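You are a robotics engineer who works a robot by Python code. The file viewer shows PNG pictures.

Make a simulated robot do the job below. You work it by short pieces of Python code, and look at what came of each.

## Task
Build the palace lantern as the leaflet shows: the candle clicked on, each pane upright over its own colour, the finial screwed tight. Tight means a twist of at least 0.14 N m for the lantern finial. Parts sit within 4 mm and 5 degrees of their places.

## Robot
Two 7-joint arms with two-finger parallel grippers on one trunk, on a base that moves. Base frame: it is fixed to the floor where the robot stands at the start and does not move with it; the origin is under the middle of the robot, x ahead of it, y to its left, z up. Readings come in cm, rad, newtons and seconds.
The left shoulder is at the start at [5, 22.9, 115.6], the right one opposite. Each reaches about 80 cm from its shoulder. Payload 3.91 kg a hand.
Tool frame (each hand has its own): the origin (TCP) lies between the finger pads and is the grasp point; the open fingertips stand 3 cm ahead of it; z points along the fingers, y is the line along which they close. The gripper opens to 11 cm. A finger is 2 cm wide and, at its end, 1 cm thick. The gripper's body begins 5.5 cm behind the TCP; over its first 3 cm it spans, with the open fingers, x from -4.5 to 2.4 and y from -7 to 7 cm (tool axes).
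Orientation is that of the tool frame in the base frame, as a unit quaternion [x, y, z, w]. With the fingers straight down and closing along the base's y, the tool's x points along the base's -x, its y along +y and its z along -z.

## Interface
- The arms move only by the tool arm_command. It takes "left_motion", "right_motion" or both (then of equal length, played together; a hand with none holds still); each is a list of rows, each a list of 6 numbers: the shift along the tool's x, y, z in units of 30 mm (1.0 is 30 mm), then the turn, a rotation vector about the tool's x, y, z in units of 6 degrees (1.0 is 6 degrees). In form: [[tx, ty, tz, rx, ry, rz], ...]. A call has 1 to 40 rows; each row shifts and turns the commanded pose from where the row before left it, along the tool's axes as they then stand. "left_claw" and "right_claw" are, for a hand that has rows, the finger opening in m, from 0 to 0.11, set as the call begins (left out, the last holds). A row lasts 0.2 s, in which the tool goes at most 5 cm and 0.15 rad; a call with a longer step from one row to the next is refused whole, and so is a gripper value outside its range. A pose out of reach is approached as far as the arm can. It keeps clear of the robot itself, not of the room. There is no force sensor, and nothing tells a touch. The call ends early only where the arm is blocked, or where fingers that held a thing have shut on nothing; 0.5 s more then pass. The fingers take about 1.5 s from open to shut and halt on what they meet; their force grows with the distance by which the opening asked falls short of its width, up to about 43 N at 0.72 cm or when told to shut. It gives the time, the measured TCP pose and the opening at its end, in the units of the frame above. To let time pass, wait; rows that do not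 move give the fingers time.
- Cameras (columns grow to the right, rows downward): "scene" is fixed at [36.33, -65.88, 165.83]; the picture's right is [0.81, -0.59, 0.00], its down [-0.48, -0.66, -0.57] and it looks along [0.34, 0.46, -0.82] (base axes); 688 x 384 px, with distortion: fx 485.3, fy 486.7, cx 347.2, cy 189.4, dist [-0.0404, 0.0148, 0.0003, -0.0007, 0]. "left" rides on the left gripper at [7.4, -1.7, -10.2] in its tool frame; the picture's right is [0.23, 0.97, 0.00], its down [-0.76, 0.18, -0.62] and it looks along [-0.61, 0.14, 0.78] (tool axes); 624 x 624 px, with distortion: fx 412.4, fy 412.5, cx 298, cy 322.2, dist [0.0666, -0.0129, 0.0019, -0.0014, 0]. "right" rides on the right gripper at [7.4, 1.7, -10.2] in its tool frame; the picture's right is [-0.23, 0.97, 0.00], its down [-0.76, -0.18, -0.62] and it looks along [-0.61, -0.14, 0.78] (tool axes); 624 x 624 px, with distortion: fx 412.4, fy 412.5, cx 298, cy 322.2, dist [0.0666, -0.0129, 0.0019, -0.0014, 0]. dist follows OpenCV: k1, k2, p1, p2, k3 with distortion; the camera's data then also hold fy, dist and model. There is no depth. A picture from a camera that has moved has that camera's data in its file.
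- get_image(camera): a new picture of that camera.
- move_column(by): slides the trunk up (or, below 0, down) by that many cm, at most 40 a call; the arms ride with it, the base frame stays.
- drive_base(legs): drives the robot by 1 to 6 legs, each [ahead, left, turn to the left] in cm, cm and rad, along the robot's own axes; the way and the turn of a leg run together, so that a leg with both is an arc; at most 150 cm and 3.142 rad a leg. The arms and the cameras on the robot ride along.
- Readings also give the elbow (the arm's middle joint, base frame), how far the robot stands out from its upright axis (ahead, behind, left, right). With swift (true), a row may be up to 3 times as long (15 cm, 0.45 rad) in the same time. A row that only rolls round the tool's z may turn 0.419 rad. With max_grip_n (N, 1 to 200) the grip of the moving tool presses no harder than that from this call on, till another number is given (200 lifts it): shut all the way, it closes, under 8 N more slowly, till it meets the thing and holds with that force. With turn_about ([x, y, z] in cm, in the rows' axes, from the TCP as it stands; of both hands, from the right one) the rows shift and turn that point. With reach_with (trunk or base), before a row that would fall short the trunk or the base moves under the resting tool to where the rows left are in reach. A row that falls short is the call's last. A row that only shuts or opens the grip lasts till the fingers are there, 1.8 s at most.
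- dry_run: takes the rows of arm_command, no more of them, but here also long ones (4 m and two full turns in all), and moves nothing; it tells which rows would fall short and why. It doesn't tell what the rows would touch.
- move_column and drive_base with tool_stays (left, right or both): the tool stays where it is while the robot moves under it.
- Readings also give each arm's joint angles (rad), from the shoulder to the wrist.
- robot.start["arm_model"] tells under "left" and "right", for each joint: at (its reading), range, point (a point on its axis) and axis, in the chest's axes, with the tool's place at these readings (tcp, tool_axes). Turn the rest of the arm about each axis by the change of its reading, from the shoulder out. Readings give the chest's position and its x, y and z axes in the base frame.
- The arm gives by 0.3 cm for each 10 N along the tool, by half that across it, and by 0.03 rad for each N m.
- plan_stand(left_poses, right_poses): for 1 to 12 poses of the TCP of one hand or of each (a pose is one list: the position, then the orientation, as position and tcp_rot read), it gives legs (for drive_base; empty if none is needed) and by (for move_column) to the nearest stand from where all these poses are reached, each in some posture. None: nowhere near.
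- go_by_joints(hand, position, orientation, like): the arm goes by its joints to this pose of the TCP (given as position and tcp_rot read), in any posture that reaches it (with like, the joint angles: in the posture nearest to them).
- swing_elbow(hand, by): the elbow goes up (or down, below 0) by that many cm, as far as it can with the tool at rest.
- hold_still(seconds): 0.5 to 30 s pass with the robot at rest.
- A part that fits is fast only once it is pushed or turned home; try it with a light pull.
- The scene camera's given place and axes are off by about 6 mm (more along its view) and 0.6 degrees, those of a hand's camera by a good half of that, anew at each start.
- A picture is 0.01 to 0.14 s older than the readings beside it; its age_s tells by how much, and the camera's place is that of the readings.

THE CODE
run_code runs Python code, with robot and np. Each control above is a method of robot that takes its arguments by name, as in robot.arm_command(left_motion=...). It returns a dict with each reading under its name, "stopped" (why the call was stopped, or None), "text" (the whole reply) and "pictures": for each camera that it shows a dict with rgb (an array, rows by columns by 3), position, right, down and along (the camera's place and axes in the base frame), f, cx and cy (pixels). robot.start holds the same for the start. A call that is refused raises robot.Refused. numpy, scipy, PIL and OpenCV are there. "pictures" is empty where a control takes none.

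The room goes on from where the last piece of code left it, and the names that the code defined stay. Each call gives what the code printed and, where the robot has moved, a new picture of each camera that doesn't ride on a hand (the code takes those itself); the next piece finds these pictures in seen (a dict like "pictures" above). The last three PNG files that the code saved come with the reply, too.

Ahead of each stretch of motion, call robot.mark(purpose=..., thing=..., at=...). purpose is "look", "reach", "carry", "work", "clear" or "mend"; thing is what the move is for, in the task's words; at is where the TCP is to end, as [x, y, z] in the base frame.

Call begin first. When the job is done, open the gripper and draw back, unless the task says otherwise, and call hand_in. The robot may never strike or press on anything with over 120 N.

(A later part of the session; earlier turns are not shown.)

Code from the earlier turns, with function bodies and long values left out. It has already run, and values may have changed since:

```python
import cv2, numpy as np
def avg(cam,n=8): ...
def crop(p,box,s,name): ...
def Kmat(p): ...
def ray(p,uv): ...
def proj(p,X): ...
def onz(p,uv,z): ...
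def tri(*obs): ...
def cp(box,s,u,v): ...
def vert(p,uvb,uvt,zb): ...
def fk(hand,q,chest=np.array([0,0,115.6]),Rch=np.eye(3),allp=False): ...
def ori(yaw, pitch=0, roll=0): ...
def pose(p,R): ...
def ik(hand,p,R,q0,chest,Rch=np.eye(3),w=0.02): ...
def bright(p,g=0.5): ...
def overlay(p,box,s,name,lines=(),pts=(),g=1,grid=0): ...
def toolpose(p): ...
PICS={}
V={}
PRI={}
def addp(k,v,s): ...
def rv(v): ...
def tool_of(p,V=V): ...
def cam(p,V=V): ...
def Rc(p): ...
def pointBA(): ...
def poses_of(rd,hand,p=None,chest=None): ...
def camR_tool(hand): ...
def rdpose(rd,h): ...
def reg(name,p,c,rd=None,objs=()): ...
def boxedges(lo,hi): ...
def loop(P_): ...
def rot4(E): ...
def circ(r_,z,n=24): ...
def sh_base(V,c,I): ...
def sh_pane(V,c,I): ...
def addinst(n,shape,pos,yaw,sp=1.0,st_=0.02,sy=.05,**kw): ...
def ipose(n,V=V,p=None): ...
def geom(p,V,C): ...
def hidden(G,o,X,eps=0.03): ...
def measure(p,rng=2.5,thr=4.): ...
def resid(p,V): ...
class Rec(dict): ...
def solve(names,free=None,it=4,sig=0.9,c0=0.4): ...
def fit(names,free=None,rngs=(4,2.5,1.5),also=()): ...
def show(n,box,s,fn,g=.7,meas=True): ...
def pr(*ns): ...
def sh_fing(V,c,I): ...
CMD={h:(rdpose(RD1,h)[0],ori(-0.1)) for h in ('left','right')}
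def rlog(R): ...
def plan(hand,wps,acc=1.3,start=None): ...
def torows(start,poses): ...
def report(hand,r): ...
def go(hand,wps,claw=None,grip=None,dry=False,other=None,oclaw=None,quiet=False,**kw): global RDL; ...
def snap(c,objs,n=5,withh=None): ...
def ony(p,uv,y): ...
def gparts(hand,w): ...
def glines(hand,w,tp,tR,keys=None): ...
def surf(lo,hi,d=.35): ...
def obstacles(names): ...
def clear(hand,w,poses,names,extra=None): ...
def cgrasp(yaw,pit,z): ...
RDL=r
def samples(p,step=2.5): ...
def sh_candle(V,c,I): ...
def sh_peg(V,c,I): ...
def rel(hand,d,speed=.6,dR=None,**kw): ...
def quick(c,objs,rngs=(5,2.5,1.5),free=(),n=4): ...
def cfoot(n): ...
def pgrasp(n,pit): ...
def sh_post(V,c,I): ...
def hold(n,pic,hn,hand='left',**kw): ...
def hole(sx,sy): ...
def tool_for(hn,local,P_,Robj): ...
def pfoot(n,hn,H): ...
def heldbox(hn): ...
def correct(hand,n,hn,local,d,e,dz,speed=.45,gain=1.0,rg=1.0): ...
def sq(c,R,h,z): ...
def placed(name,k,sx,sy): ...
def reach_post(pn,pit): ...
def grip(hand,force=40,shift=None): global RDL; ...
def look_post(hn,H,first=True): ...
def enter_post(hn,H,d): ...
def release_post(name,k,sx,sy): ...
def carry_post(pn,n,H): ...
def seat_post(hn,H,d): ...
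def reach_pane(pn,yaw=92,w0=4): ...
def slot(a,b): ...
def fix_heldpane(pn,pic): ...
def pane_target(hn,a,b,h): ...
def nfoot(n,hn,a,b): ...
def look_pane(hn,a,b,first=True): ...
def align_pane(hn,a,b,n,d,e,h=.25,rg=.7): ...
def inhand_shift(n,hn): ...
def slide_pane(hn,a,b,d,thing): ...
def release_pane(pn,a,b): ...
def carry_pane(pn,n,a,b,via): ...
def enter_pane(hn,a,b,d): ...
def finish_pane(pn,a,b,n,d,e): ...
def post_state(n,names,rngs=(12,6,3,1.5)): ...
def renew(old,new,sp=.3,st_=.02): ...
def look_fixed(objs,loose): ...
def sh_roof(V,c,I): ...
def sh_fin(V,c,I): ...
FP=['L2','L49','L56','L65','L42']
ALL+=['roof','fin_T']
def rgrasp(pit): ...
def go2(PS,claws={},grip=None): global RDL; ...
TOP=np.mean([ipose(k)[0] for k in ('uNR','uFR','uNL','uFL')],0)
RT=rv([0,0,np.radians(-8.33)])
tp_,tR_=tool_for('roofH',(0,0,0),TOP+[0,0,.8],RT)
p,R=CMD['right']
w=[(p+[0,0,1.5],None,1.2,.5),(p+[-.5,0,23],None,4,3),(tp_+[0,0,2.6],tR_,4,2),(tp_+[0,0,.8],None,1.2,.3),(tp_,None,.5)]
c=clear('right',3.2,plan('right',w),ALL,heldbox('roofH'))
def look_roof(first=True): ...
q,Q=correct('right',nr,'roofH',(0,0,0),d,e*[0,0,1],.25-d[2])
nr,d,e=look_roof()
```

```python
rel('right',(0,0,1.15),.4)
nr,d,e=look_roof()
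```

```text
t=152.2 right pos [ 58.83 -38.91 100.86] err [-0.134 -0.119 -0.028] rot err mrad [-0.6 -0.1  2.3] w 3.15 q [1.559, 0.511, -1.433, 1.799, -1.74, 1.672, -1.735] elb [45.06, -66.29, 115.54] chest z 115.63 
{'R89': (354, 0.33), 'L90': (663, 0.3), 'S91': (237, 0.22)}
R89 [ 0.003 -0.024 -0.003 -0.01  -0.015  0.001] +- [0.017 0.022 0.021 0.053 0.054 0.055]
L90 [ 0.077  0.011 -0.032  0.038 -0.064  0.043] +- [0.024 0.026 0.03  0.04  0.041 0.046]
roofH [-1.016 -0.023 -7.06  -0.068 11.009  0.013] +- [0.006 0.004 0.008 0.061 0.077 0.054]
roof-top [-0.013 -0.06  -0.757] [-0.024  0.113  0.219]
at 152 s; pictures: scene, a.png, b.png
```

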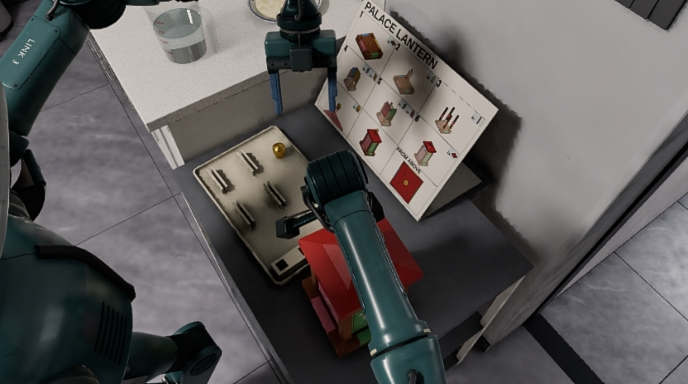

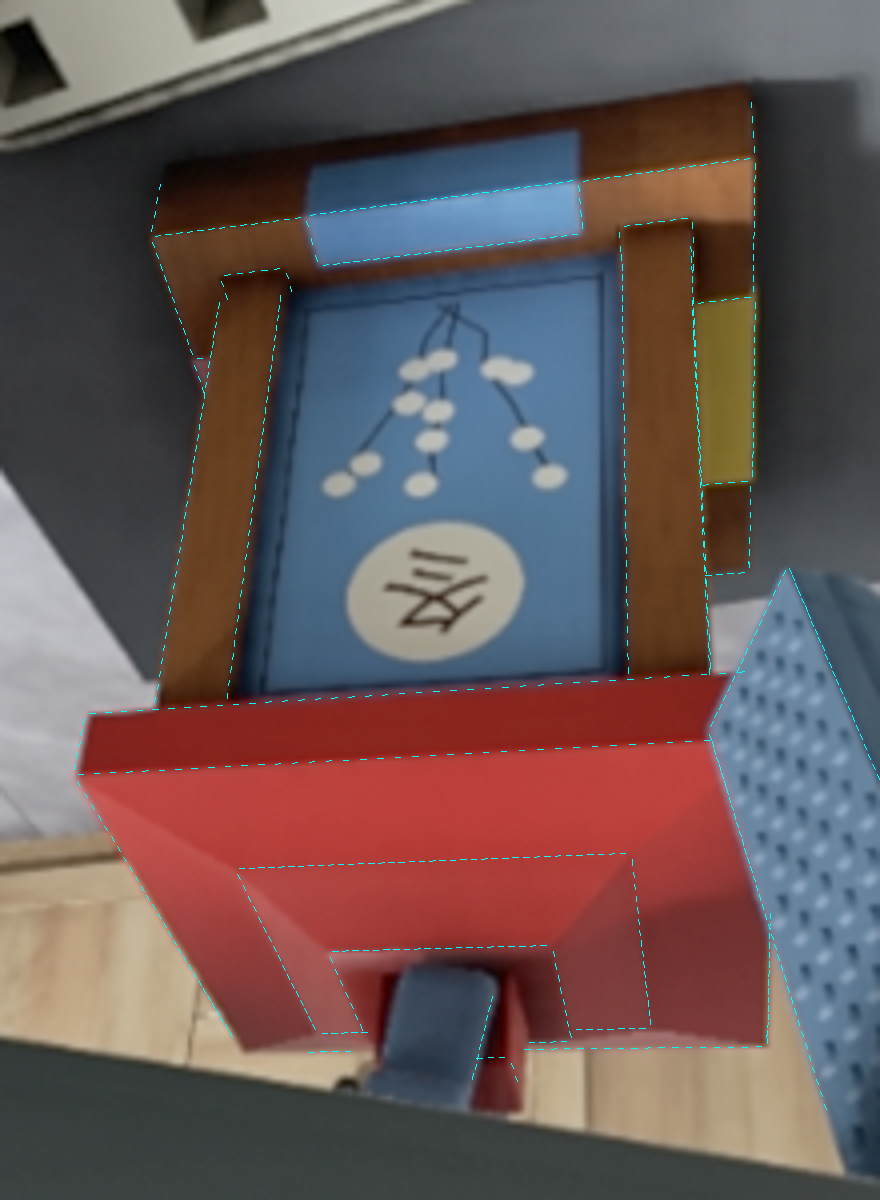

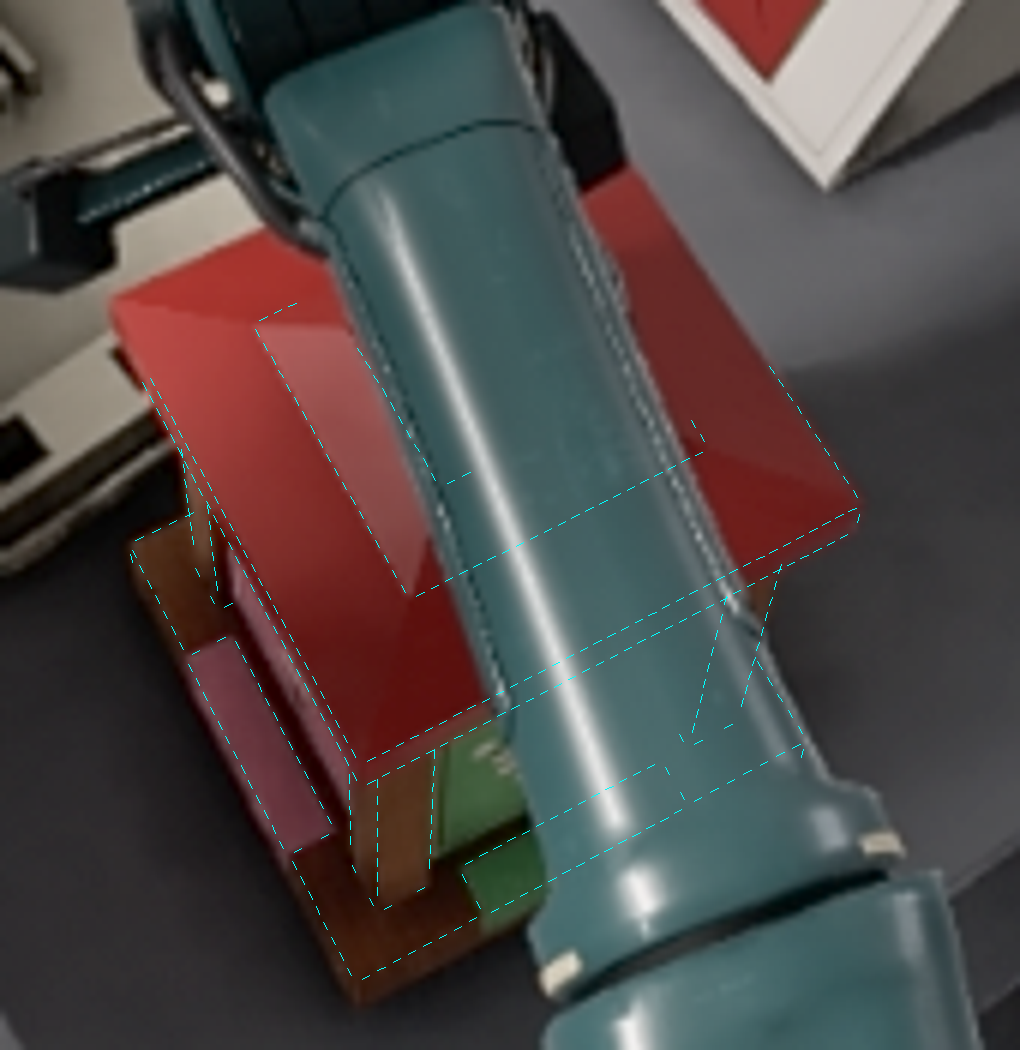

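```python
q,Q=correct('right',nr,'roofH',(0,0,0),d*.6,e*[0,0,.6],-.65)
go('right',[(q,Q,.35)])
nr,d,e=look_roof()
t,R=ipose('roofH',V,PICS[nr]); addinst('roofS',sh_roof,t,np.degrees(np.arctan2(R[1,0],R[0,0])),sp=.1,st_=.001,sy=.01,foot=True); PRI['roofS.z']=(t[2],.03); ALL.append('roofS'); pr('roofS')
def sidegrip(tilt,depth=1.0):
    t,R=ipose('roofS'); Q=ori(np.degrees(V['roofS.yaw'])-90,-(90-tilt)); h=Q[:,2]*[1,1,0]; h/=np.linalg.norm(h)
    tip=t+[0,0,V['F2.uh']+1.3]+h*depth; return tip-3*Q[:,2],Q
def sh_grip(V,c,I): return np.zeros((0,2,3)),[]
def clear2(lp,lw,rp,rw):
    G={k:surf(lo,hi)@R.T+t for k,(t,R,lo,hi) in gparts('left',lw).items()}; lab=np.concatenate([[k]*len(v) for k,v in G.items()]); G=np.concatenate(list(G.values())); out=[]
    for k,(t,R,lo,hi) in gparts('right',rw).items():
        best=(99,)
        for p,Q in lp:
            X=((G@Q.T+p-rp[0])@rp[1]-t)@R; d=np.linalg.norm(np.maximum(np.maximum(lo-X,X-hi),0),axis=1); j=d.argmin(); best=min(best,(round(float(d[j]),2),k,str(lab[j])))
        out.append(best)
    return sorted(out)[:4]
KT=ipose('roofS')[0]+[0,0,V['F2.kt']]
lp=[(KT+[0,0,4.5],ori(y)) for y in range(0,360,15)]
for tilt in (4,7,10):
    sg=sidegrip(tilt); print(tilt,sg[0],clear('right',5.5,[sg],['roofS']),clear2(lp,4.4,sg,3.2),clear2(lp,3.0,sg,3.2)[:1])
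sp_,sR=sidegrip(5)
p,R=CMD['right']
wr=[(p+[0,0,4.5],None,2.5,1.5),(sp_+[-.7,-5,3.5],sR,4.5,2),(sp_+[-.2,-1.5,.5],None,2,.7),(sp_+[0,0,.25],None,.8)]
print(clear('right',5.5,plan('right',wr),ALL)); go('right',wr,dry=True)
q=np.array(RDL['right_joint angles']); ch=np.array(RDL['chest position'])
for P_,Q_ in plan('right',wr): q,er=ik('right',P_,Q_,q,ch)
print(q,er,fk('right',q,ch,allp=True)[2][3:6])
```

```text
t=153.0 right pos [ 58.91 -38.76 100.54] err [-0.063 -0.006  0.302] rot err mrad [-0.4 -0.1  2.6] w 3.15 q [1.553, 0.506, -1.436, 1.796, -1.747, 1.667, -1.735] elb [45.36, -66.15, 115.35] chest z 115.65 
{'R92': (353, 0.32), 'L93': (680, 0.3), 'S94': (243, 0.25)}
R92 [-0.001 -0.026  0.004 -0.009 -0.013 -0.004] +- [0.017 0.023 0.021 0.054 0.054 0.055]
L93 [ 0.088  0.002 -0.035  0.033 -0.063  0.05 ] +- [0.024 0.026 0.03  0.04  0.041 0.046]
roofH [-1.016 -0.023 -7.061 -0.072 11.013 -0.   ] +- [0.006 0.004 0.008 0.061 0.077 0.054]
roof-top [ 0.047  0.085 -1.086] [-0.059  0.086  0.251]
roofS [ 59.215 -38.849  93.399   0.      0.     -8.08 ] +- [0. 0. 0. 0. 0. 0.]
4 [ 58.935 -40.822  98.605] [(0.33, 'roofS', 'f-10', 0)] [(1.13, 'f-11', 'f-10'), (1.13, 'f11', 'f-10'), (1.32, 'f-12', 'f-10'), (1.33, 'f12', 'f-10')] [(1.18, 'f-11', 'f-10')]
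7 [ 58.937 -40.807  98.761] [(0.34, 'roofS', 'f10', 0)] [(0.89, 'f11', 'f-10'), (0.9, 'f-11', 'f-10'), (1.11, 'f-12', 'f-10'), (1.12, 'f12', 'f-10')] [(0.98, 'f-11', 'f-10')]
10 [ 58.94  -40.784  98.916] [(0.35, 'roofS', 'f-10', 0)] [(0.65, 'f11', 'f-10'), (0.66, 'f-11', 'f-10'), (0.93, 'f-12', 'f-10'), (0.94, 'f12', 'f-10')] [(0.78, 'f-11', 'f-10')]
[(0.57, 'roofS', 'f10', 23), (2.8, 'uFR', 'body', 23), (2.84, 'uNR', 'body', 23), (3.33, 's_green2', 'box', 23)]
24 rows: every row is in reach
[ 0.735  0.918 -0.938  1.739 -0.599  0.77  -1.482] 6.048447333421673e-07 [array([ 31.565, -76.647, 101.516]), array([ 40.226, -72.127, 100.591]), array([ 56.285, -59.559, 100.568])]
at 153 s; pictures: scene, a.png, b.png
```

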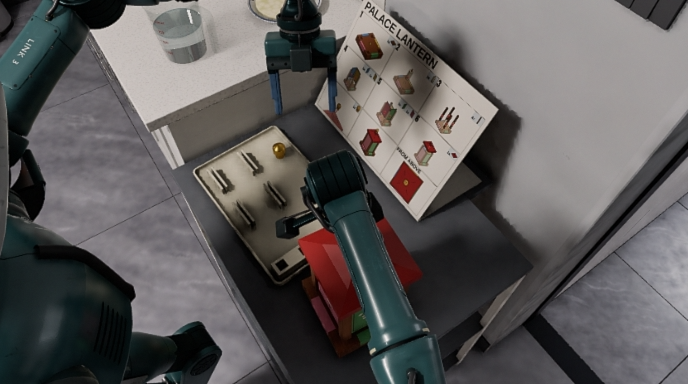

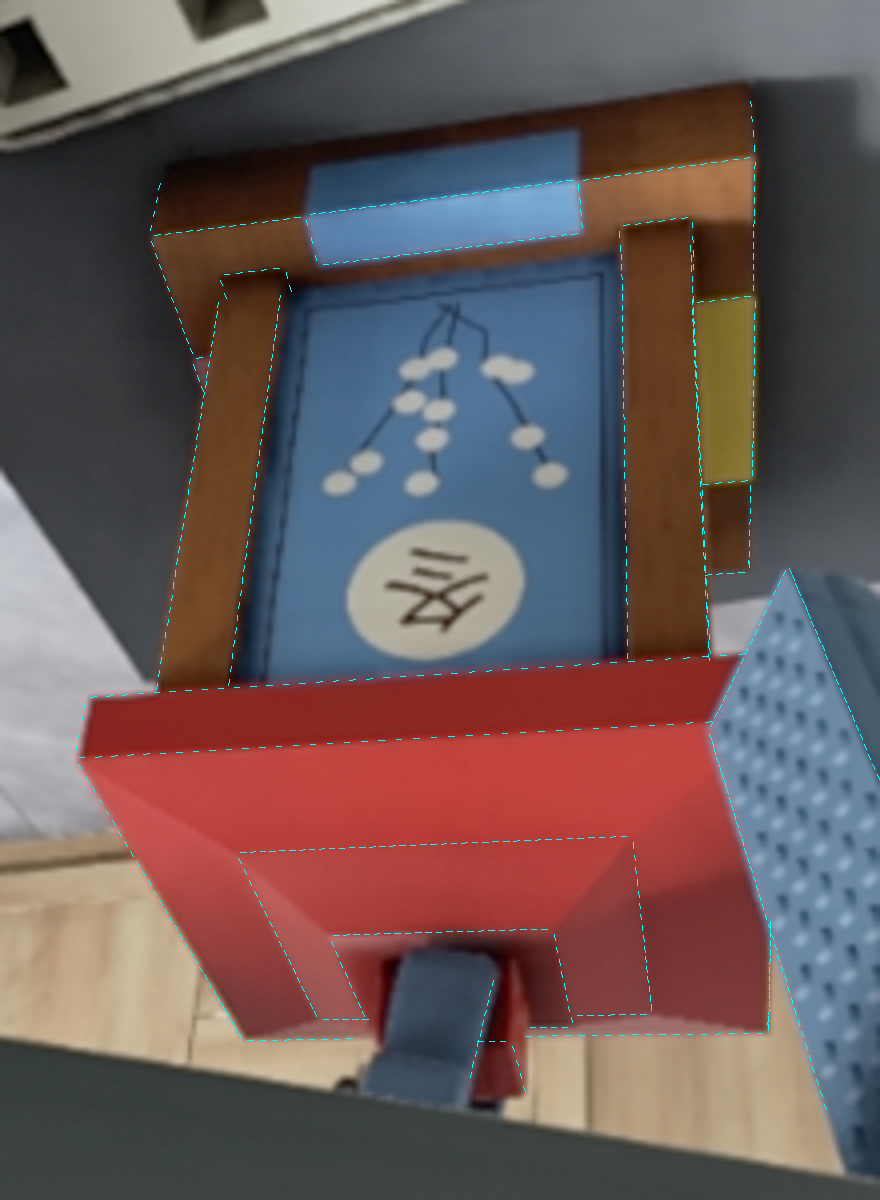

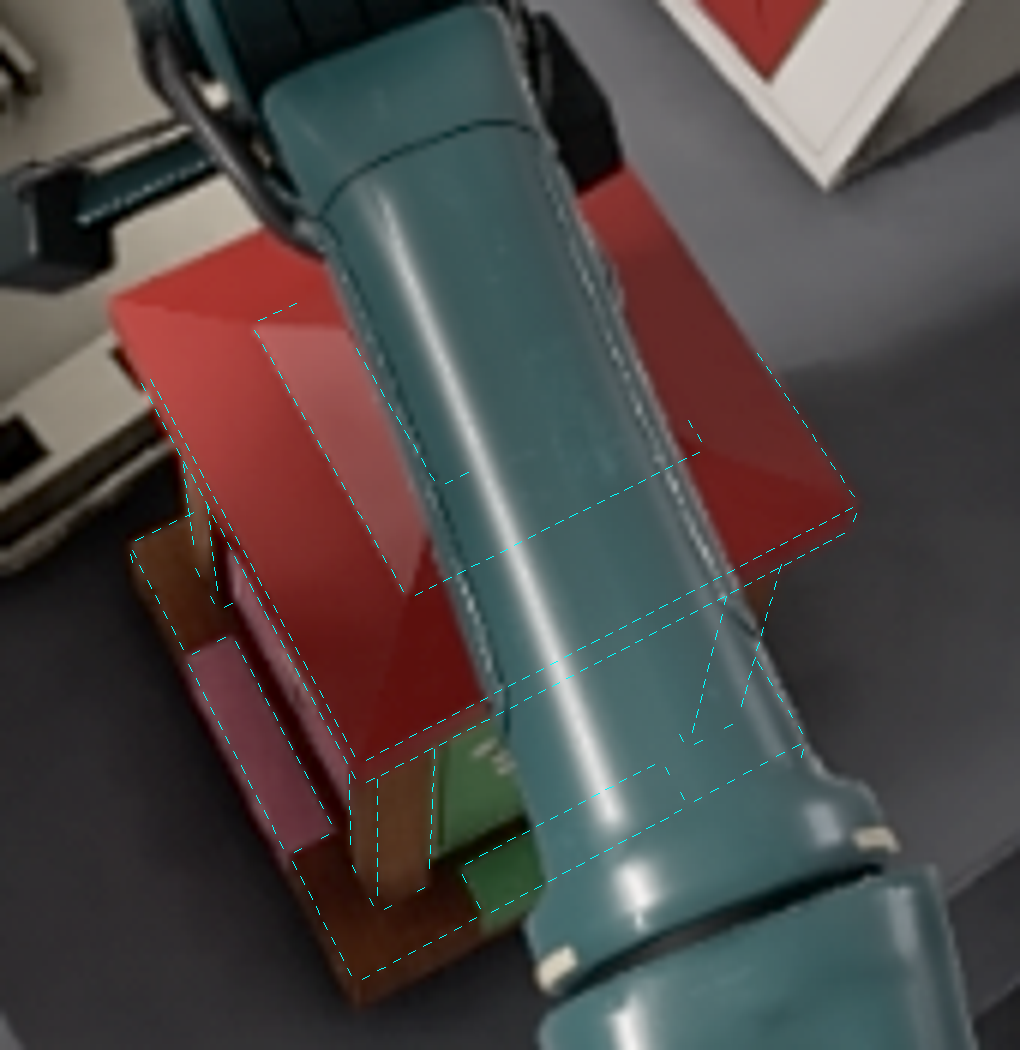

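```python
robot.mark(purpose='clear',thing='roof',at=(CMD['right'][0]+[0,0,4.5]).tolist())
go('right',[],claw=5.5)
sp_,sR=sidegrip(4)
p,R=CMD['right']
wr=[(p+[0,0,4.8],None,2.5,1.5),(sp_+[-.7,-5,3.5],sR,4.5,2),(sp_+[-.2,-1.5,.7],None,2,.7),(sp_+[0,0,.35],None,.8)]
F=ipose('fin_T')[0]; fg=F+[0,0,4.55]
wl=[(fg+[0,-1,14],ori(205),4,4),(fg+[0,0,3],None,3,.8),(fg+[0,0,.7],None,.8)]
PL,PR_=plan('left',wl),plan('right',wr); m=max(len(PL),len(PR_)); PL=[CMD['left']]*(m-len(PL))+PL; PR_=PR_+[PR_[-1]]*(m-len(PR_))
print(robot.dry_run(left_motion=torows(CMD['left'],PL),right_motion=torows(CMD['right'],PR_))['text'])
robot.mark(purpose='reach',thing='finial',at=fg.tolist())
r=go2({'left':PL,'right':PR_},{'left':5})
nl=snap('left',['fin_T']); nr=snap('right',['roofS']); s=snap('scene',ALL,10,{'right':nr,'left':nl})
fit([nl,nr,s],free=lambda k:k.startswith((nl+'.',nr+'.','roofS.','fin_T.','I.')),also=FP,rngs=(10,5,2.5,1.5)); pr(nl,nr,'roofS','fin_T','I')
print(tool_of(PICS[nl])[0]-ipose('fin_T')[0], tool_of(PICS[nr])[0]-sidegrip(4)[0],np.degrees(rlog(tool_of(PICS[nr])[1]@sidegrip(4)[1].T)))
show(nl,(150,120,450,400),3.5,'a.png'); show(nr,(0,0,624,460),2,'b.png')
```

```text
t=153.7 right pos [ 59.04 -38.72 100.42] err [0.067 0.034 0.182] rot err mrad [-0.2 -2.1 -1.3] w 5.55 q [1.55, 0.504, -1.438, 1.796, -1.751, 1.665, -1.728] elb [45.12, -66.23, 115.58] chest z 115.64 
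every row is in reach
t=158.9 left pos [66.1  1.  80.4] err [-0.172  0.103 -0.25 ] rot err mrad [5.4 3.3 3.2] w 4.95 q [1.56, 0.689, -2.129, 1.22, -1.368, 1.045, 0.918] elb [42.39, 11.09, 114.24] chest z 115.64 
t=158.9 right pos [ 58.97 -41.01  98.95] err [ 0.035 -0.188 -0.005] rot err mrad [-1.5 -1.8 -0.2] w 5.52 q [0.721, 0.911, -0.918, 1.733, -0.592, 0.78, -1.494] elb [31.06, -76.37, 101.04] chest z 115.64 
{'L95': (223, 0.31), 'R96': (371, 0.54), 'S97': (195, 0.18)}
L95 [ 0.012 -0.05   0.009 -0.004 -0.001 -0.   ] +- [0.019 0.018 0.034 0.057 0.057 0.057]
R96 [-0.021 -0.037 -0.046 -0.043  0.014  0.008] +- [0.022 0.027 0.024 0.051 0.051 0.056]
roofS [ 59.209 -38.899  93.407   0.028  -0.008  -8.288] +- [0.022 0.026 0.024 0.051 0.05  0.132]
fin_T [66.277  0.91  75.399  0.     0.     0.   ] +- [0.01  0.01  0.019 0.    0.    0.   ]
{'I.r0': 1.091, 'I.r1': 1.474, 'I.z1': 1.674, 'I.z2': 3.075}
[-0.148  0.047  5.012] [ 0.018 -0.163  0.286] [-0.175 -0.073  0.171]
at 159 s; pictures: scene, a.png, b.png
```

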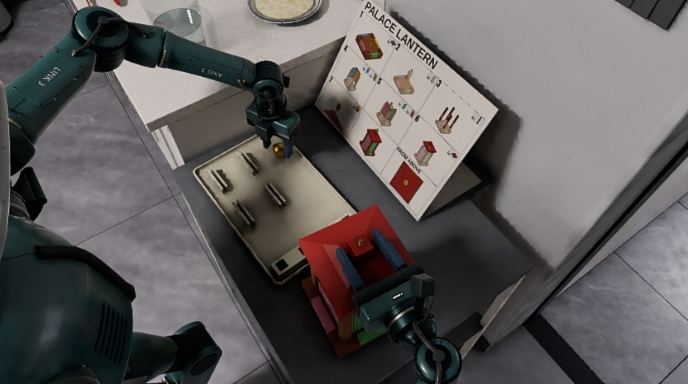

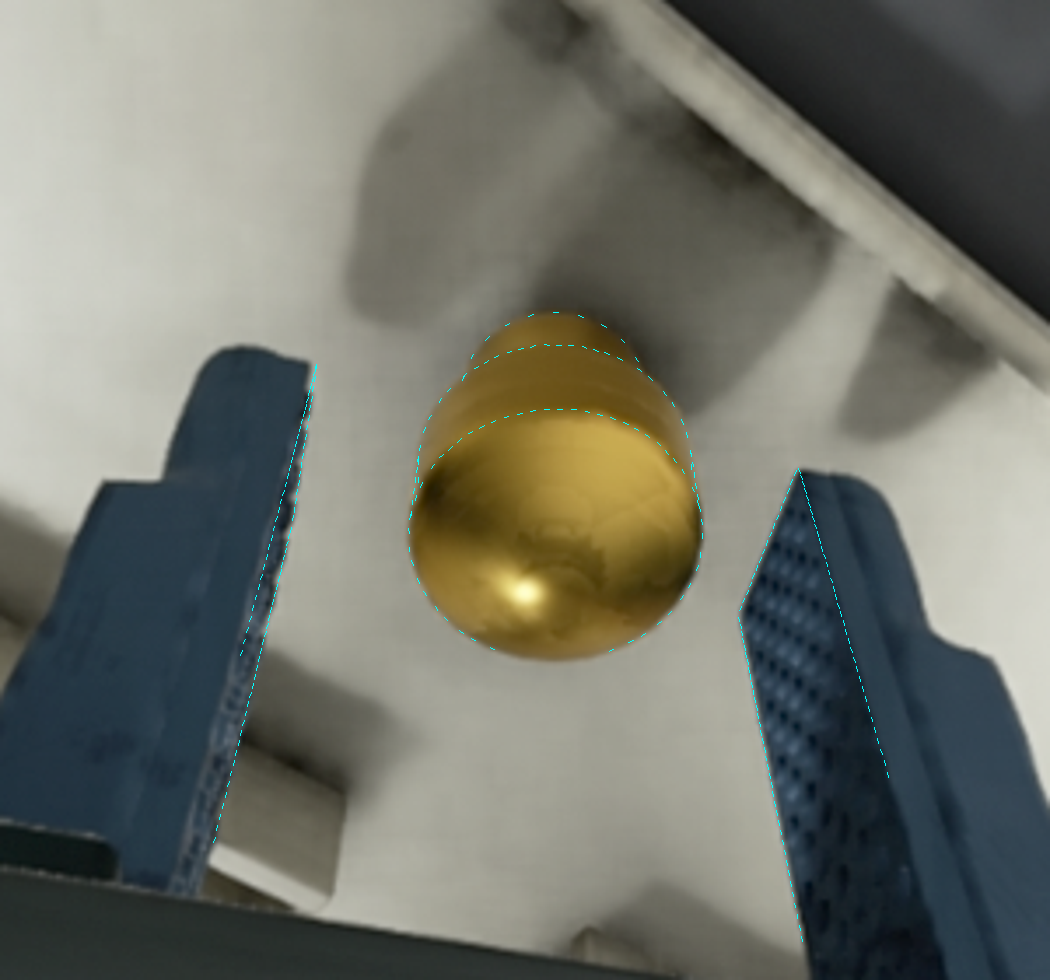

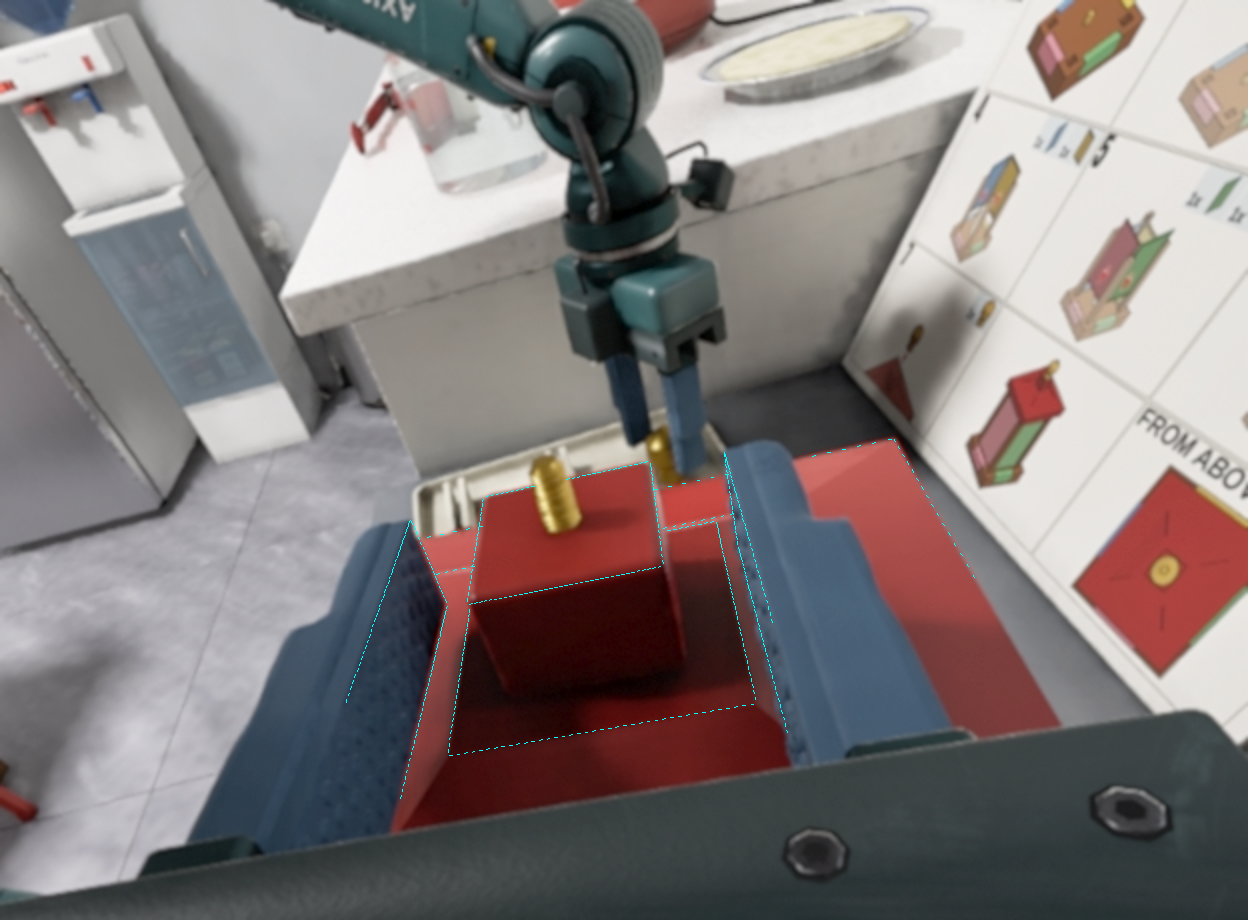

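```python
def both(dl,dr,n=3):
    return {h:[(CMD[h][0]+np.array(d)*u,CMD[h][1]) for u in (np.sin(np.linspace(0,np.pi/2,n+1)[1:])**2)] for h,d in (('left',dl),('right',dr))}
go2(both((.14,-.05,-.46),(-.01,.05,-.26)))
nl=quick('left',['fin_T']); nr=quick('right',['roofS'])
print(tool_of(PICS[nl])[0]-ipose('fin_T')[0], tool_of(PICS[nr])[0]-sidegrip(4)[0])
hold('fin_T',nl,'fin_H'); ALL.remove('fin_T'); PRI['fin_H.yaw']=(0,0)
r=go2({h:[CMD[h]] for h in CMD},{'left':0,'right':0},grip=20)
nl=snap('left',['fin_H']); nr=snap('right',['roofS']); s=snap('scene',ALL,10,{'right':nr,'left':nl})
fit([nl,nr,s],free=lambda k:k.startswith((nr+'.','roofS.','fin_H.')),rngs=(6,2.5,1.5)); pr(nr,'roofS','fin_H')
show(nl,(150,120,450,400),3.5,'a.png'); show(nr,(150,150,450,400),4,'b.png'); show(s,(280,190,450,365),5,'c.png')
```

```text
t=159.9 left pos [66.47  0.87 79.89] err [ 0.058  0.023 -0.3  ] rot err mrad [5.9 1.3 3.2] w 4.95 q [1.546, 0.675, -2.126, 1.201, -1.365, 1.04, 0.913] elb [42.66, 10.8, 114.07] chest z 115.64 
t=159.9 right pos [ 58.75 -41.09  98.67] err [-0.175 -0.318 -0.025] rot err mrad [-2.4 -0.8 -1.1] w 5.52 q [0.716, 0.911, -0.918, 1.733, -0.592, 0.778, -1.499] elb [31.54, -76.49, 100.84] chest z 115.64 
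{'L98': (226, 0.34)}
{'R99': (373, 0.65)}
[ 0.07  -0.101  4.55 ] [-0.113 -0.156  0.059]
t=161.7 left pos [66.47  0.87 79.88] err [ 0.058  0.023 -0.31 ] rot err mrad [5.9 1.3 3.2] w 2.86 q [1.546, 0.675, -2.126, 1.201, -1.365, 1.04, 0.913] elb [42.66, 10.8, 114.07] chest z 115.64 
t=161.7 right pos [ 58.77 -41.09  98.68] err [-0.155 -0.318 -0.015] rot err mrad [-2.4 -0.9 -5.1] w 3.19 q [0.716, 0.911, -0.918, 1.733, -0.592, 0.778, -1.497] elb [31.54, -76.49, 100.84] chest z 115.64 
{'L100': (158, 0.25), 'R101': (234, 0.42), 'S102': (181, 0.14)}
R101 [ 0.036  0.007 -0.022 -0.004  0.016  0.005] +- [0.021 0.027 0.024 0.05  0.05  0.056]
roofS [ 59.107 -38.941  93.411   0.001  -0.02   -8.283] +- [0.021 0.025 0.024 0.049 0.049 0.12 ]
fin_H [ 0.014 -0.014 -4.538  0.049 -0.045  0.   ] +- [0.021 0.015 0.035 0.297 0.26  0.   ]
at 162 s; pictures: scene, a.png, b.png, c.png
```

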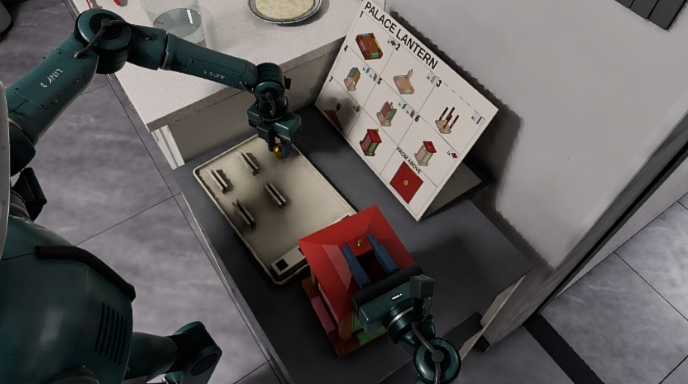

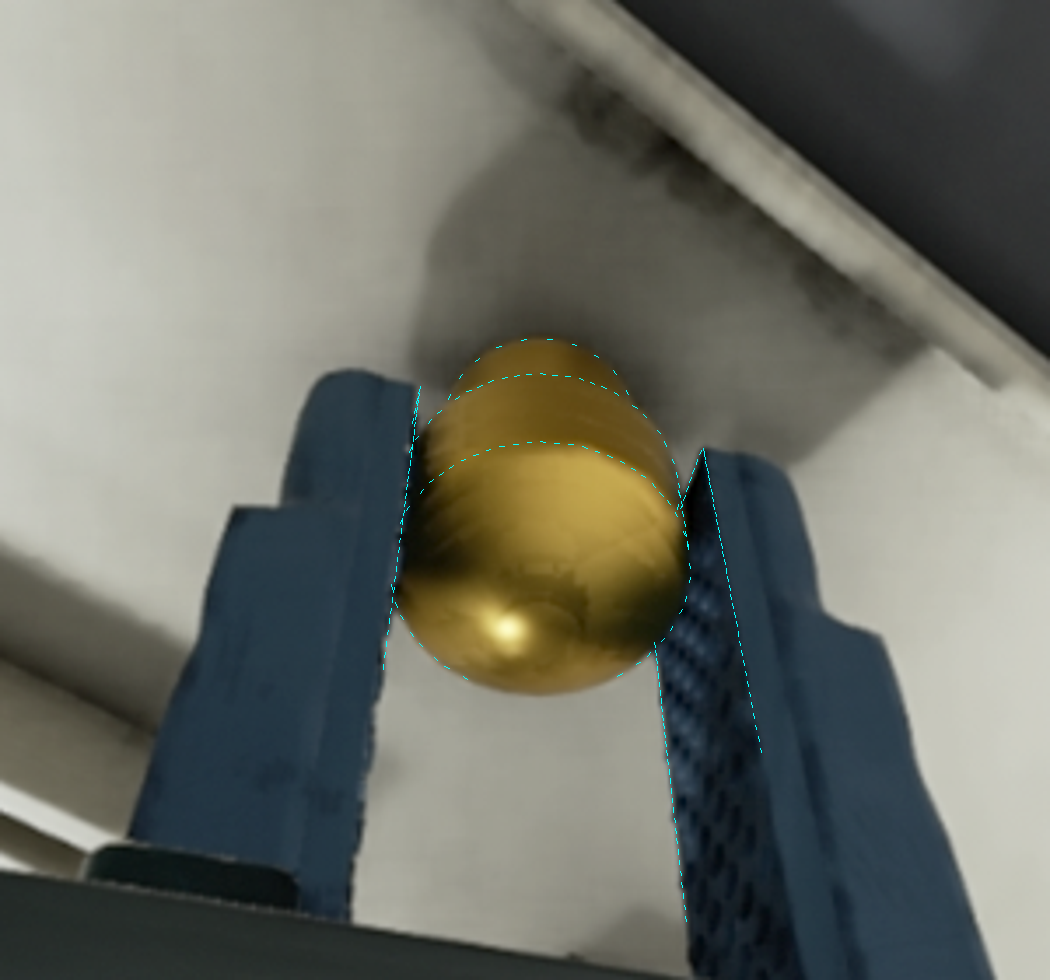

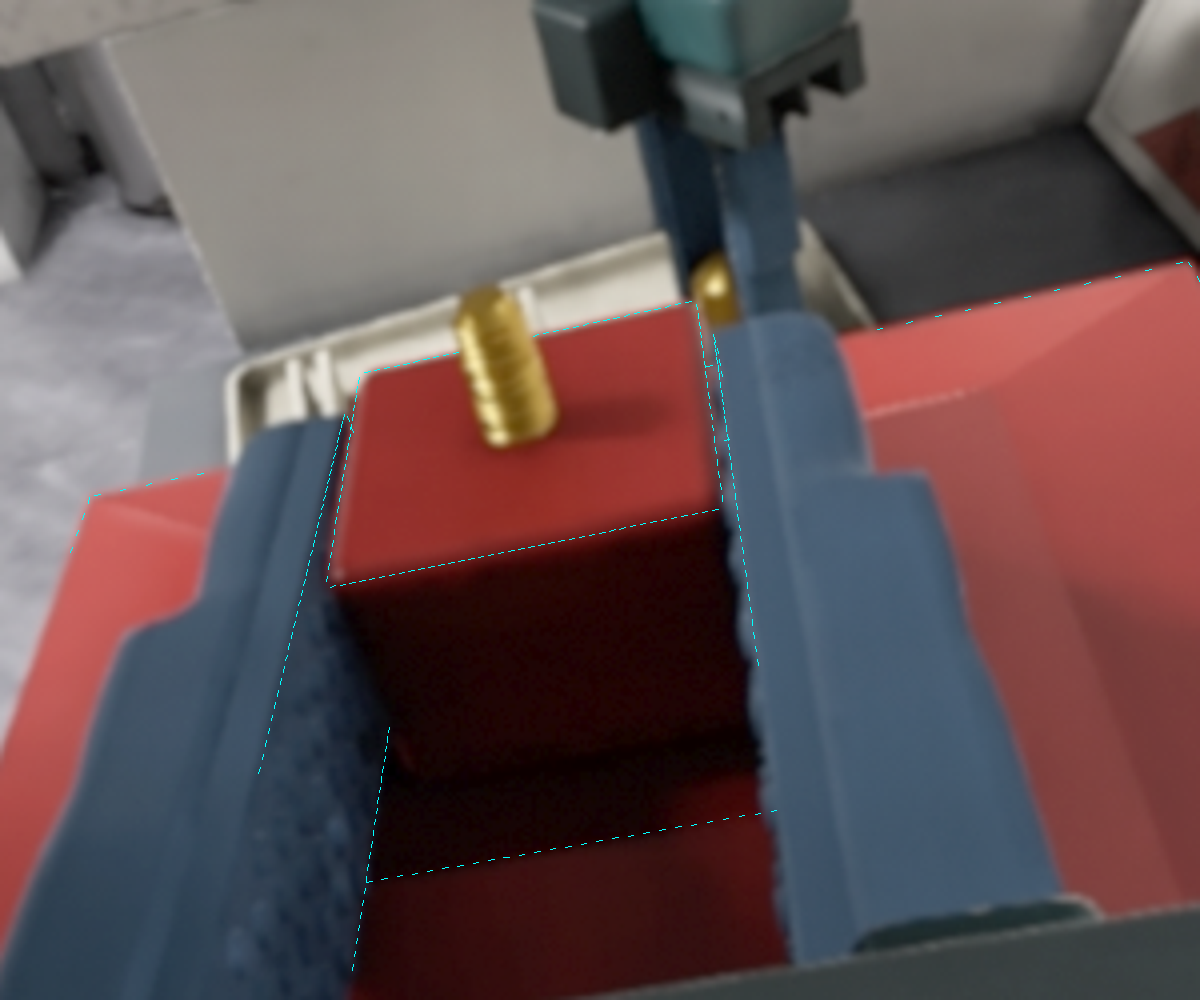

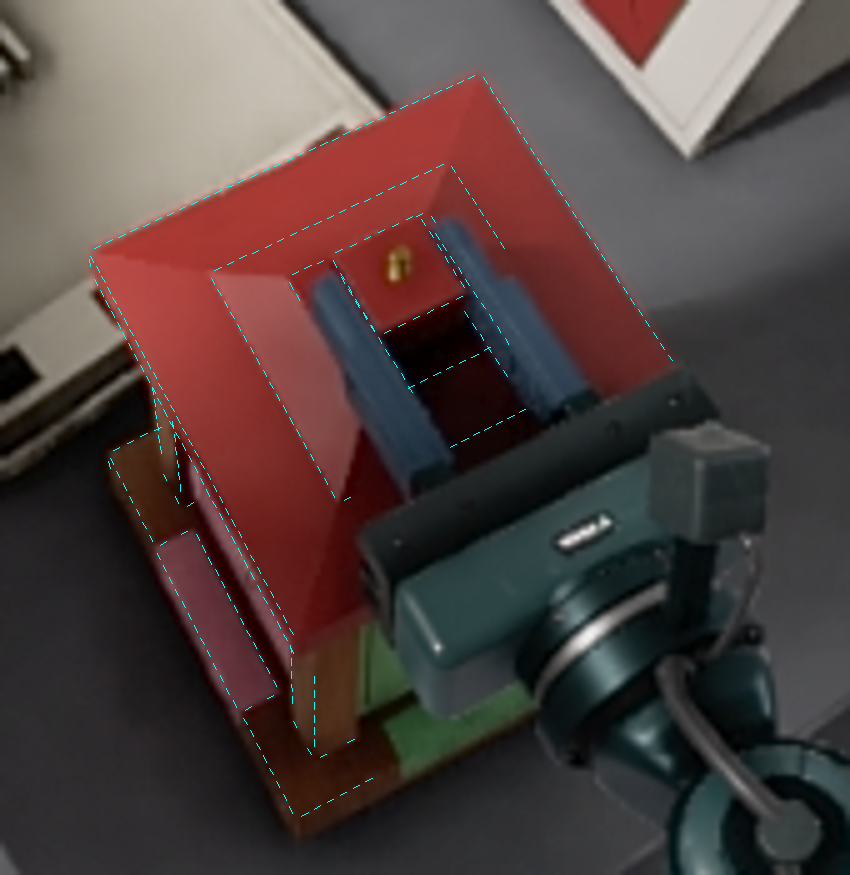

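```python
def KTop(name='roofS'):
    t,R=ipose(name); return t+R[:,2]*V['F2.kt']
KT=KTop(); YAW=265
tp_,tR_=tool_for('fin_H',(0,0,0),KT+[-.1,0,2.1],rv([0,0,np.radians(YAW)])); tR_=ori(YAW)
p,R=CMD['left']
w=[(p+[0,0,2],None,1.5,1),(p+[-.5,-2,14],None,4.5,5),(tp_+[1.5,14,2.5],tR_,4.5,4),(tp_+[0,0,2.2],None,3.5,1.5),(tp_,None,.7)]
print(clear('left',3,plan('left',w),ALL,{'held':(np.zeros(3),np.eye(3),(-1.5,-1.5,0),(1.5,1.5,4.55))}),clear2(plan('left',w),3,rdpose(RDL,'right'),3.2)); go('left',w,dry=True)
robot.mark(purpose='carry',thing='finial',at=(KT+[0,0,5.7]).tolist())
go('left',w)
RF=[0]
def look_fin(held=True,slip=False,pics=True):
    RF[0]+=1; rn=f'roof{RF[0]}'; old=[a for a in ALL if a.startswith('roof')][0]; renew(old,rn,.12,.002); PRI[rn+'.z']=(93.405,.02); PRI[rn+'.yaw']=(V[rn+'.yaw'],.02)
    if held: fn='fin_H'
    else:
        fn=f'fin_{RF[0]}'; addinst(fn,sh_fin,KTop(rn)+[0,0,FZ[0]],0,sp=.2,st_=.01,sy=0)
    nl=snap('left',[rn,fn]); nr=snap('right',[rn,fn],withh={'left':nl}); PICS[nl]['with']={'right':nr}; s=snap('scene',ALL+[fn],8,{'right':nr,'left':nl})
    fit([nl,nr,s],free=lambda k:k.startswith((nl+'.',nr+'.',rn+'.')) or ((slip or not held) and k.startswith(fn+'.')),rngs=(7,3,1.5))
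    t,R=ipose(fn,V,PICS[nl]); d=t-KTop(rn); FZ[0]=d[2]; print('finial-knob',d,'axis',R[:,2],'| roof',ipose(rn)[0]-ipose('base')[0],'yaw',round(np.degrees(V[rn+'.yaw']-V['base.yaw']),2))
    if slip: pr(fn)
    if pics: show(nr,(180,60,400,320),4,'a.png'); show(nl,(130,80,480,400),3,'b.png')
    return nl,nr,s,d
FZ=[2.]
nl,nr,s,d=look_fin()
```

```text
[(0.89, 'roofS', 'held', 20), (8.21, 'uNL', 'held', 20), (8.21, 'uNR', 'held', 20), (8.34, 'uFL', 'held', 20)] [(3.36, 'f-11', 'f-10'), (3.37, 'f11', 'f10'), (3.43, 'f10', 'f10'), (3.44, 'f-10', 'f-10')]
21 rows: every row is in reach
t=166.3 left pos [ 59.08 -39.14 105.83] err [ 0.057 -0.208 -0.195] rot err mrad [-0.1 -2.8  1. ] w 2.86 q [2.03, -0.122, -1.941, 1.143, -0.976, 1.412, 2.613] elb [44.75, -12.91, 128.35] chest z 115.67 
{'L103': (384, 0.24), 'R104': (322, 0.42), 'S105': (139, 0.16)}
finial-knob [-0.014 -0.079  1.879] axis [-0.002  0.     1.   ] | roof [-0.078 -0.085 15.32 ] yaw 0.11
at 166 s; pictures: scene, a.png, b.png
```

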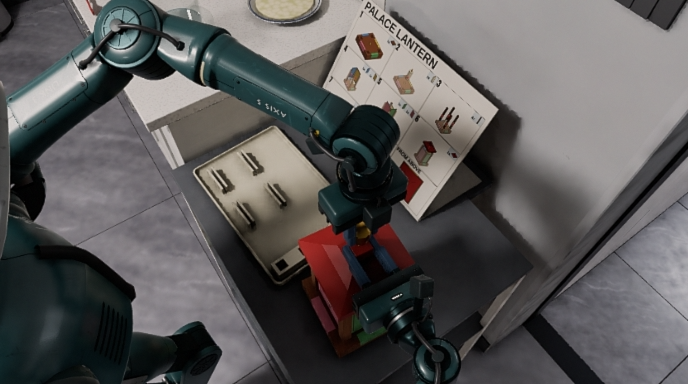

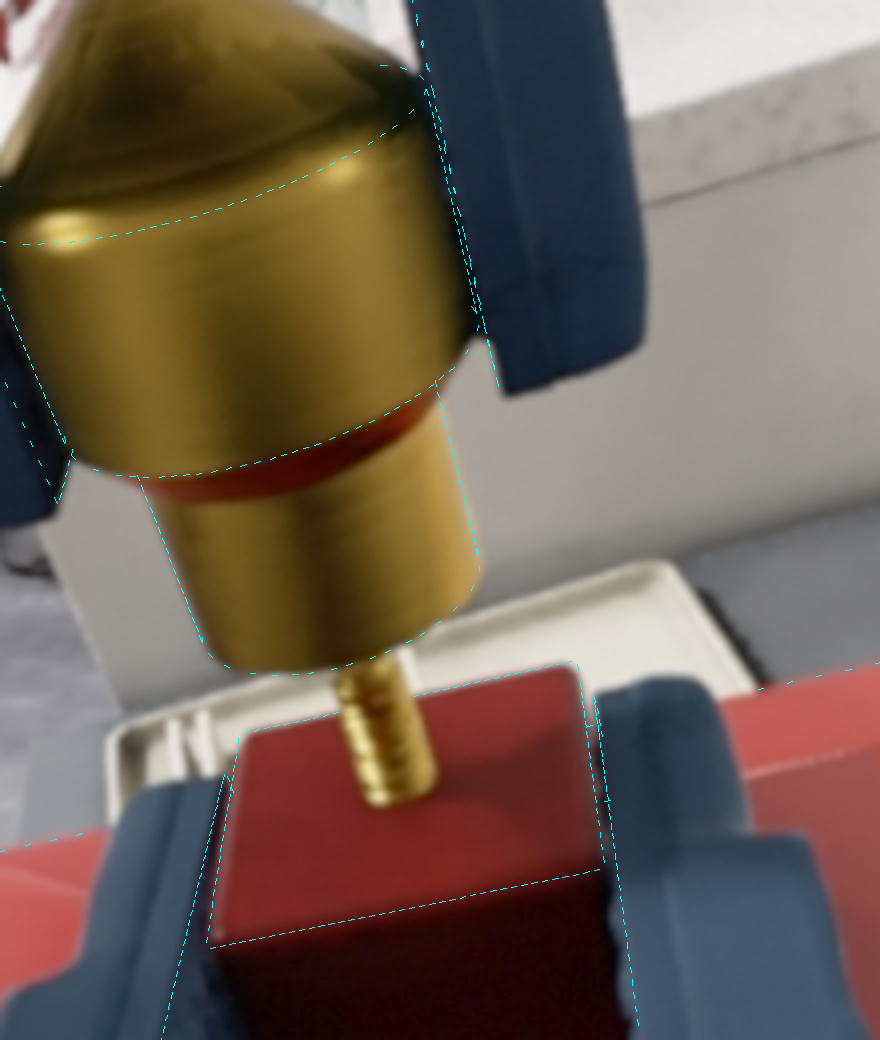

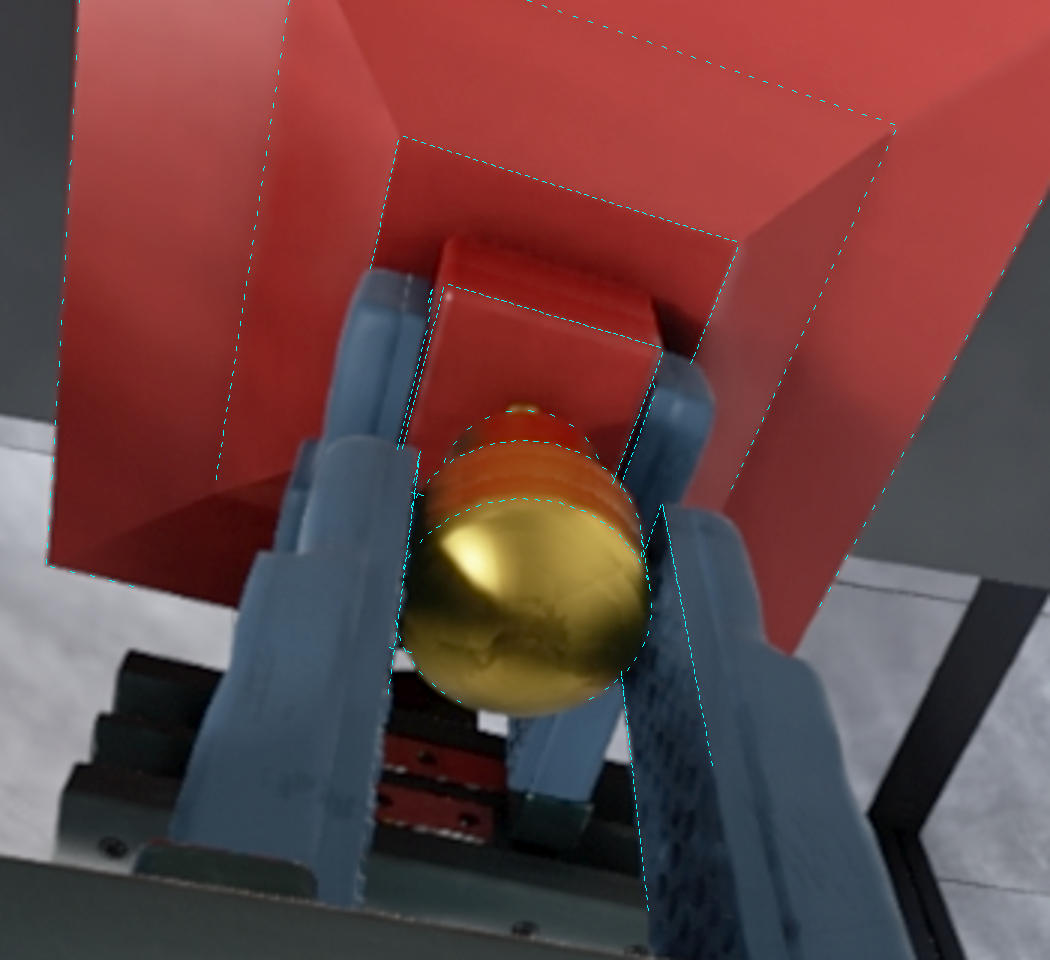

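```python
p,R=CMD['left']
go('left',[(p+[0,.07,-.45],None,.3,.1),(p+[0,.07,-1.0],None,.3)])
nl,nr,s,d=look_fin()
```

```text
t=167.4 left pos [ 59.16 -38.9  104.83] err [ 0.137 -0.038 -0.195] rot err mrad [-0.1 -2.8  1. ] w 2.86 q [2.018, -0.117, -1.951, 1.159, -0.984, 1.393, 2.62] elb [44.99, -12.46, 128.09] chest z 115.67 
{'L106': (388, 0.22), 'R107': (291, 0.54), 'S108': (134, 0.14)}
finial-knob [-0.048  0.028  0.93 ] axis [-0.002 -0.001  1.   ] | roof [-0.046 -0.03  15.305] yaw 0.15
at 167 s; pictures: scene, a.png, b.png
```

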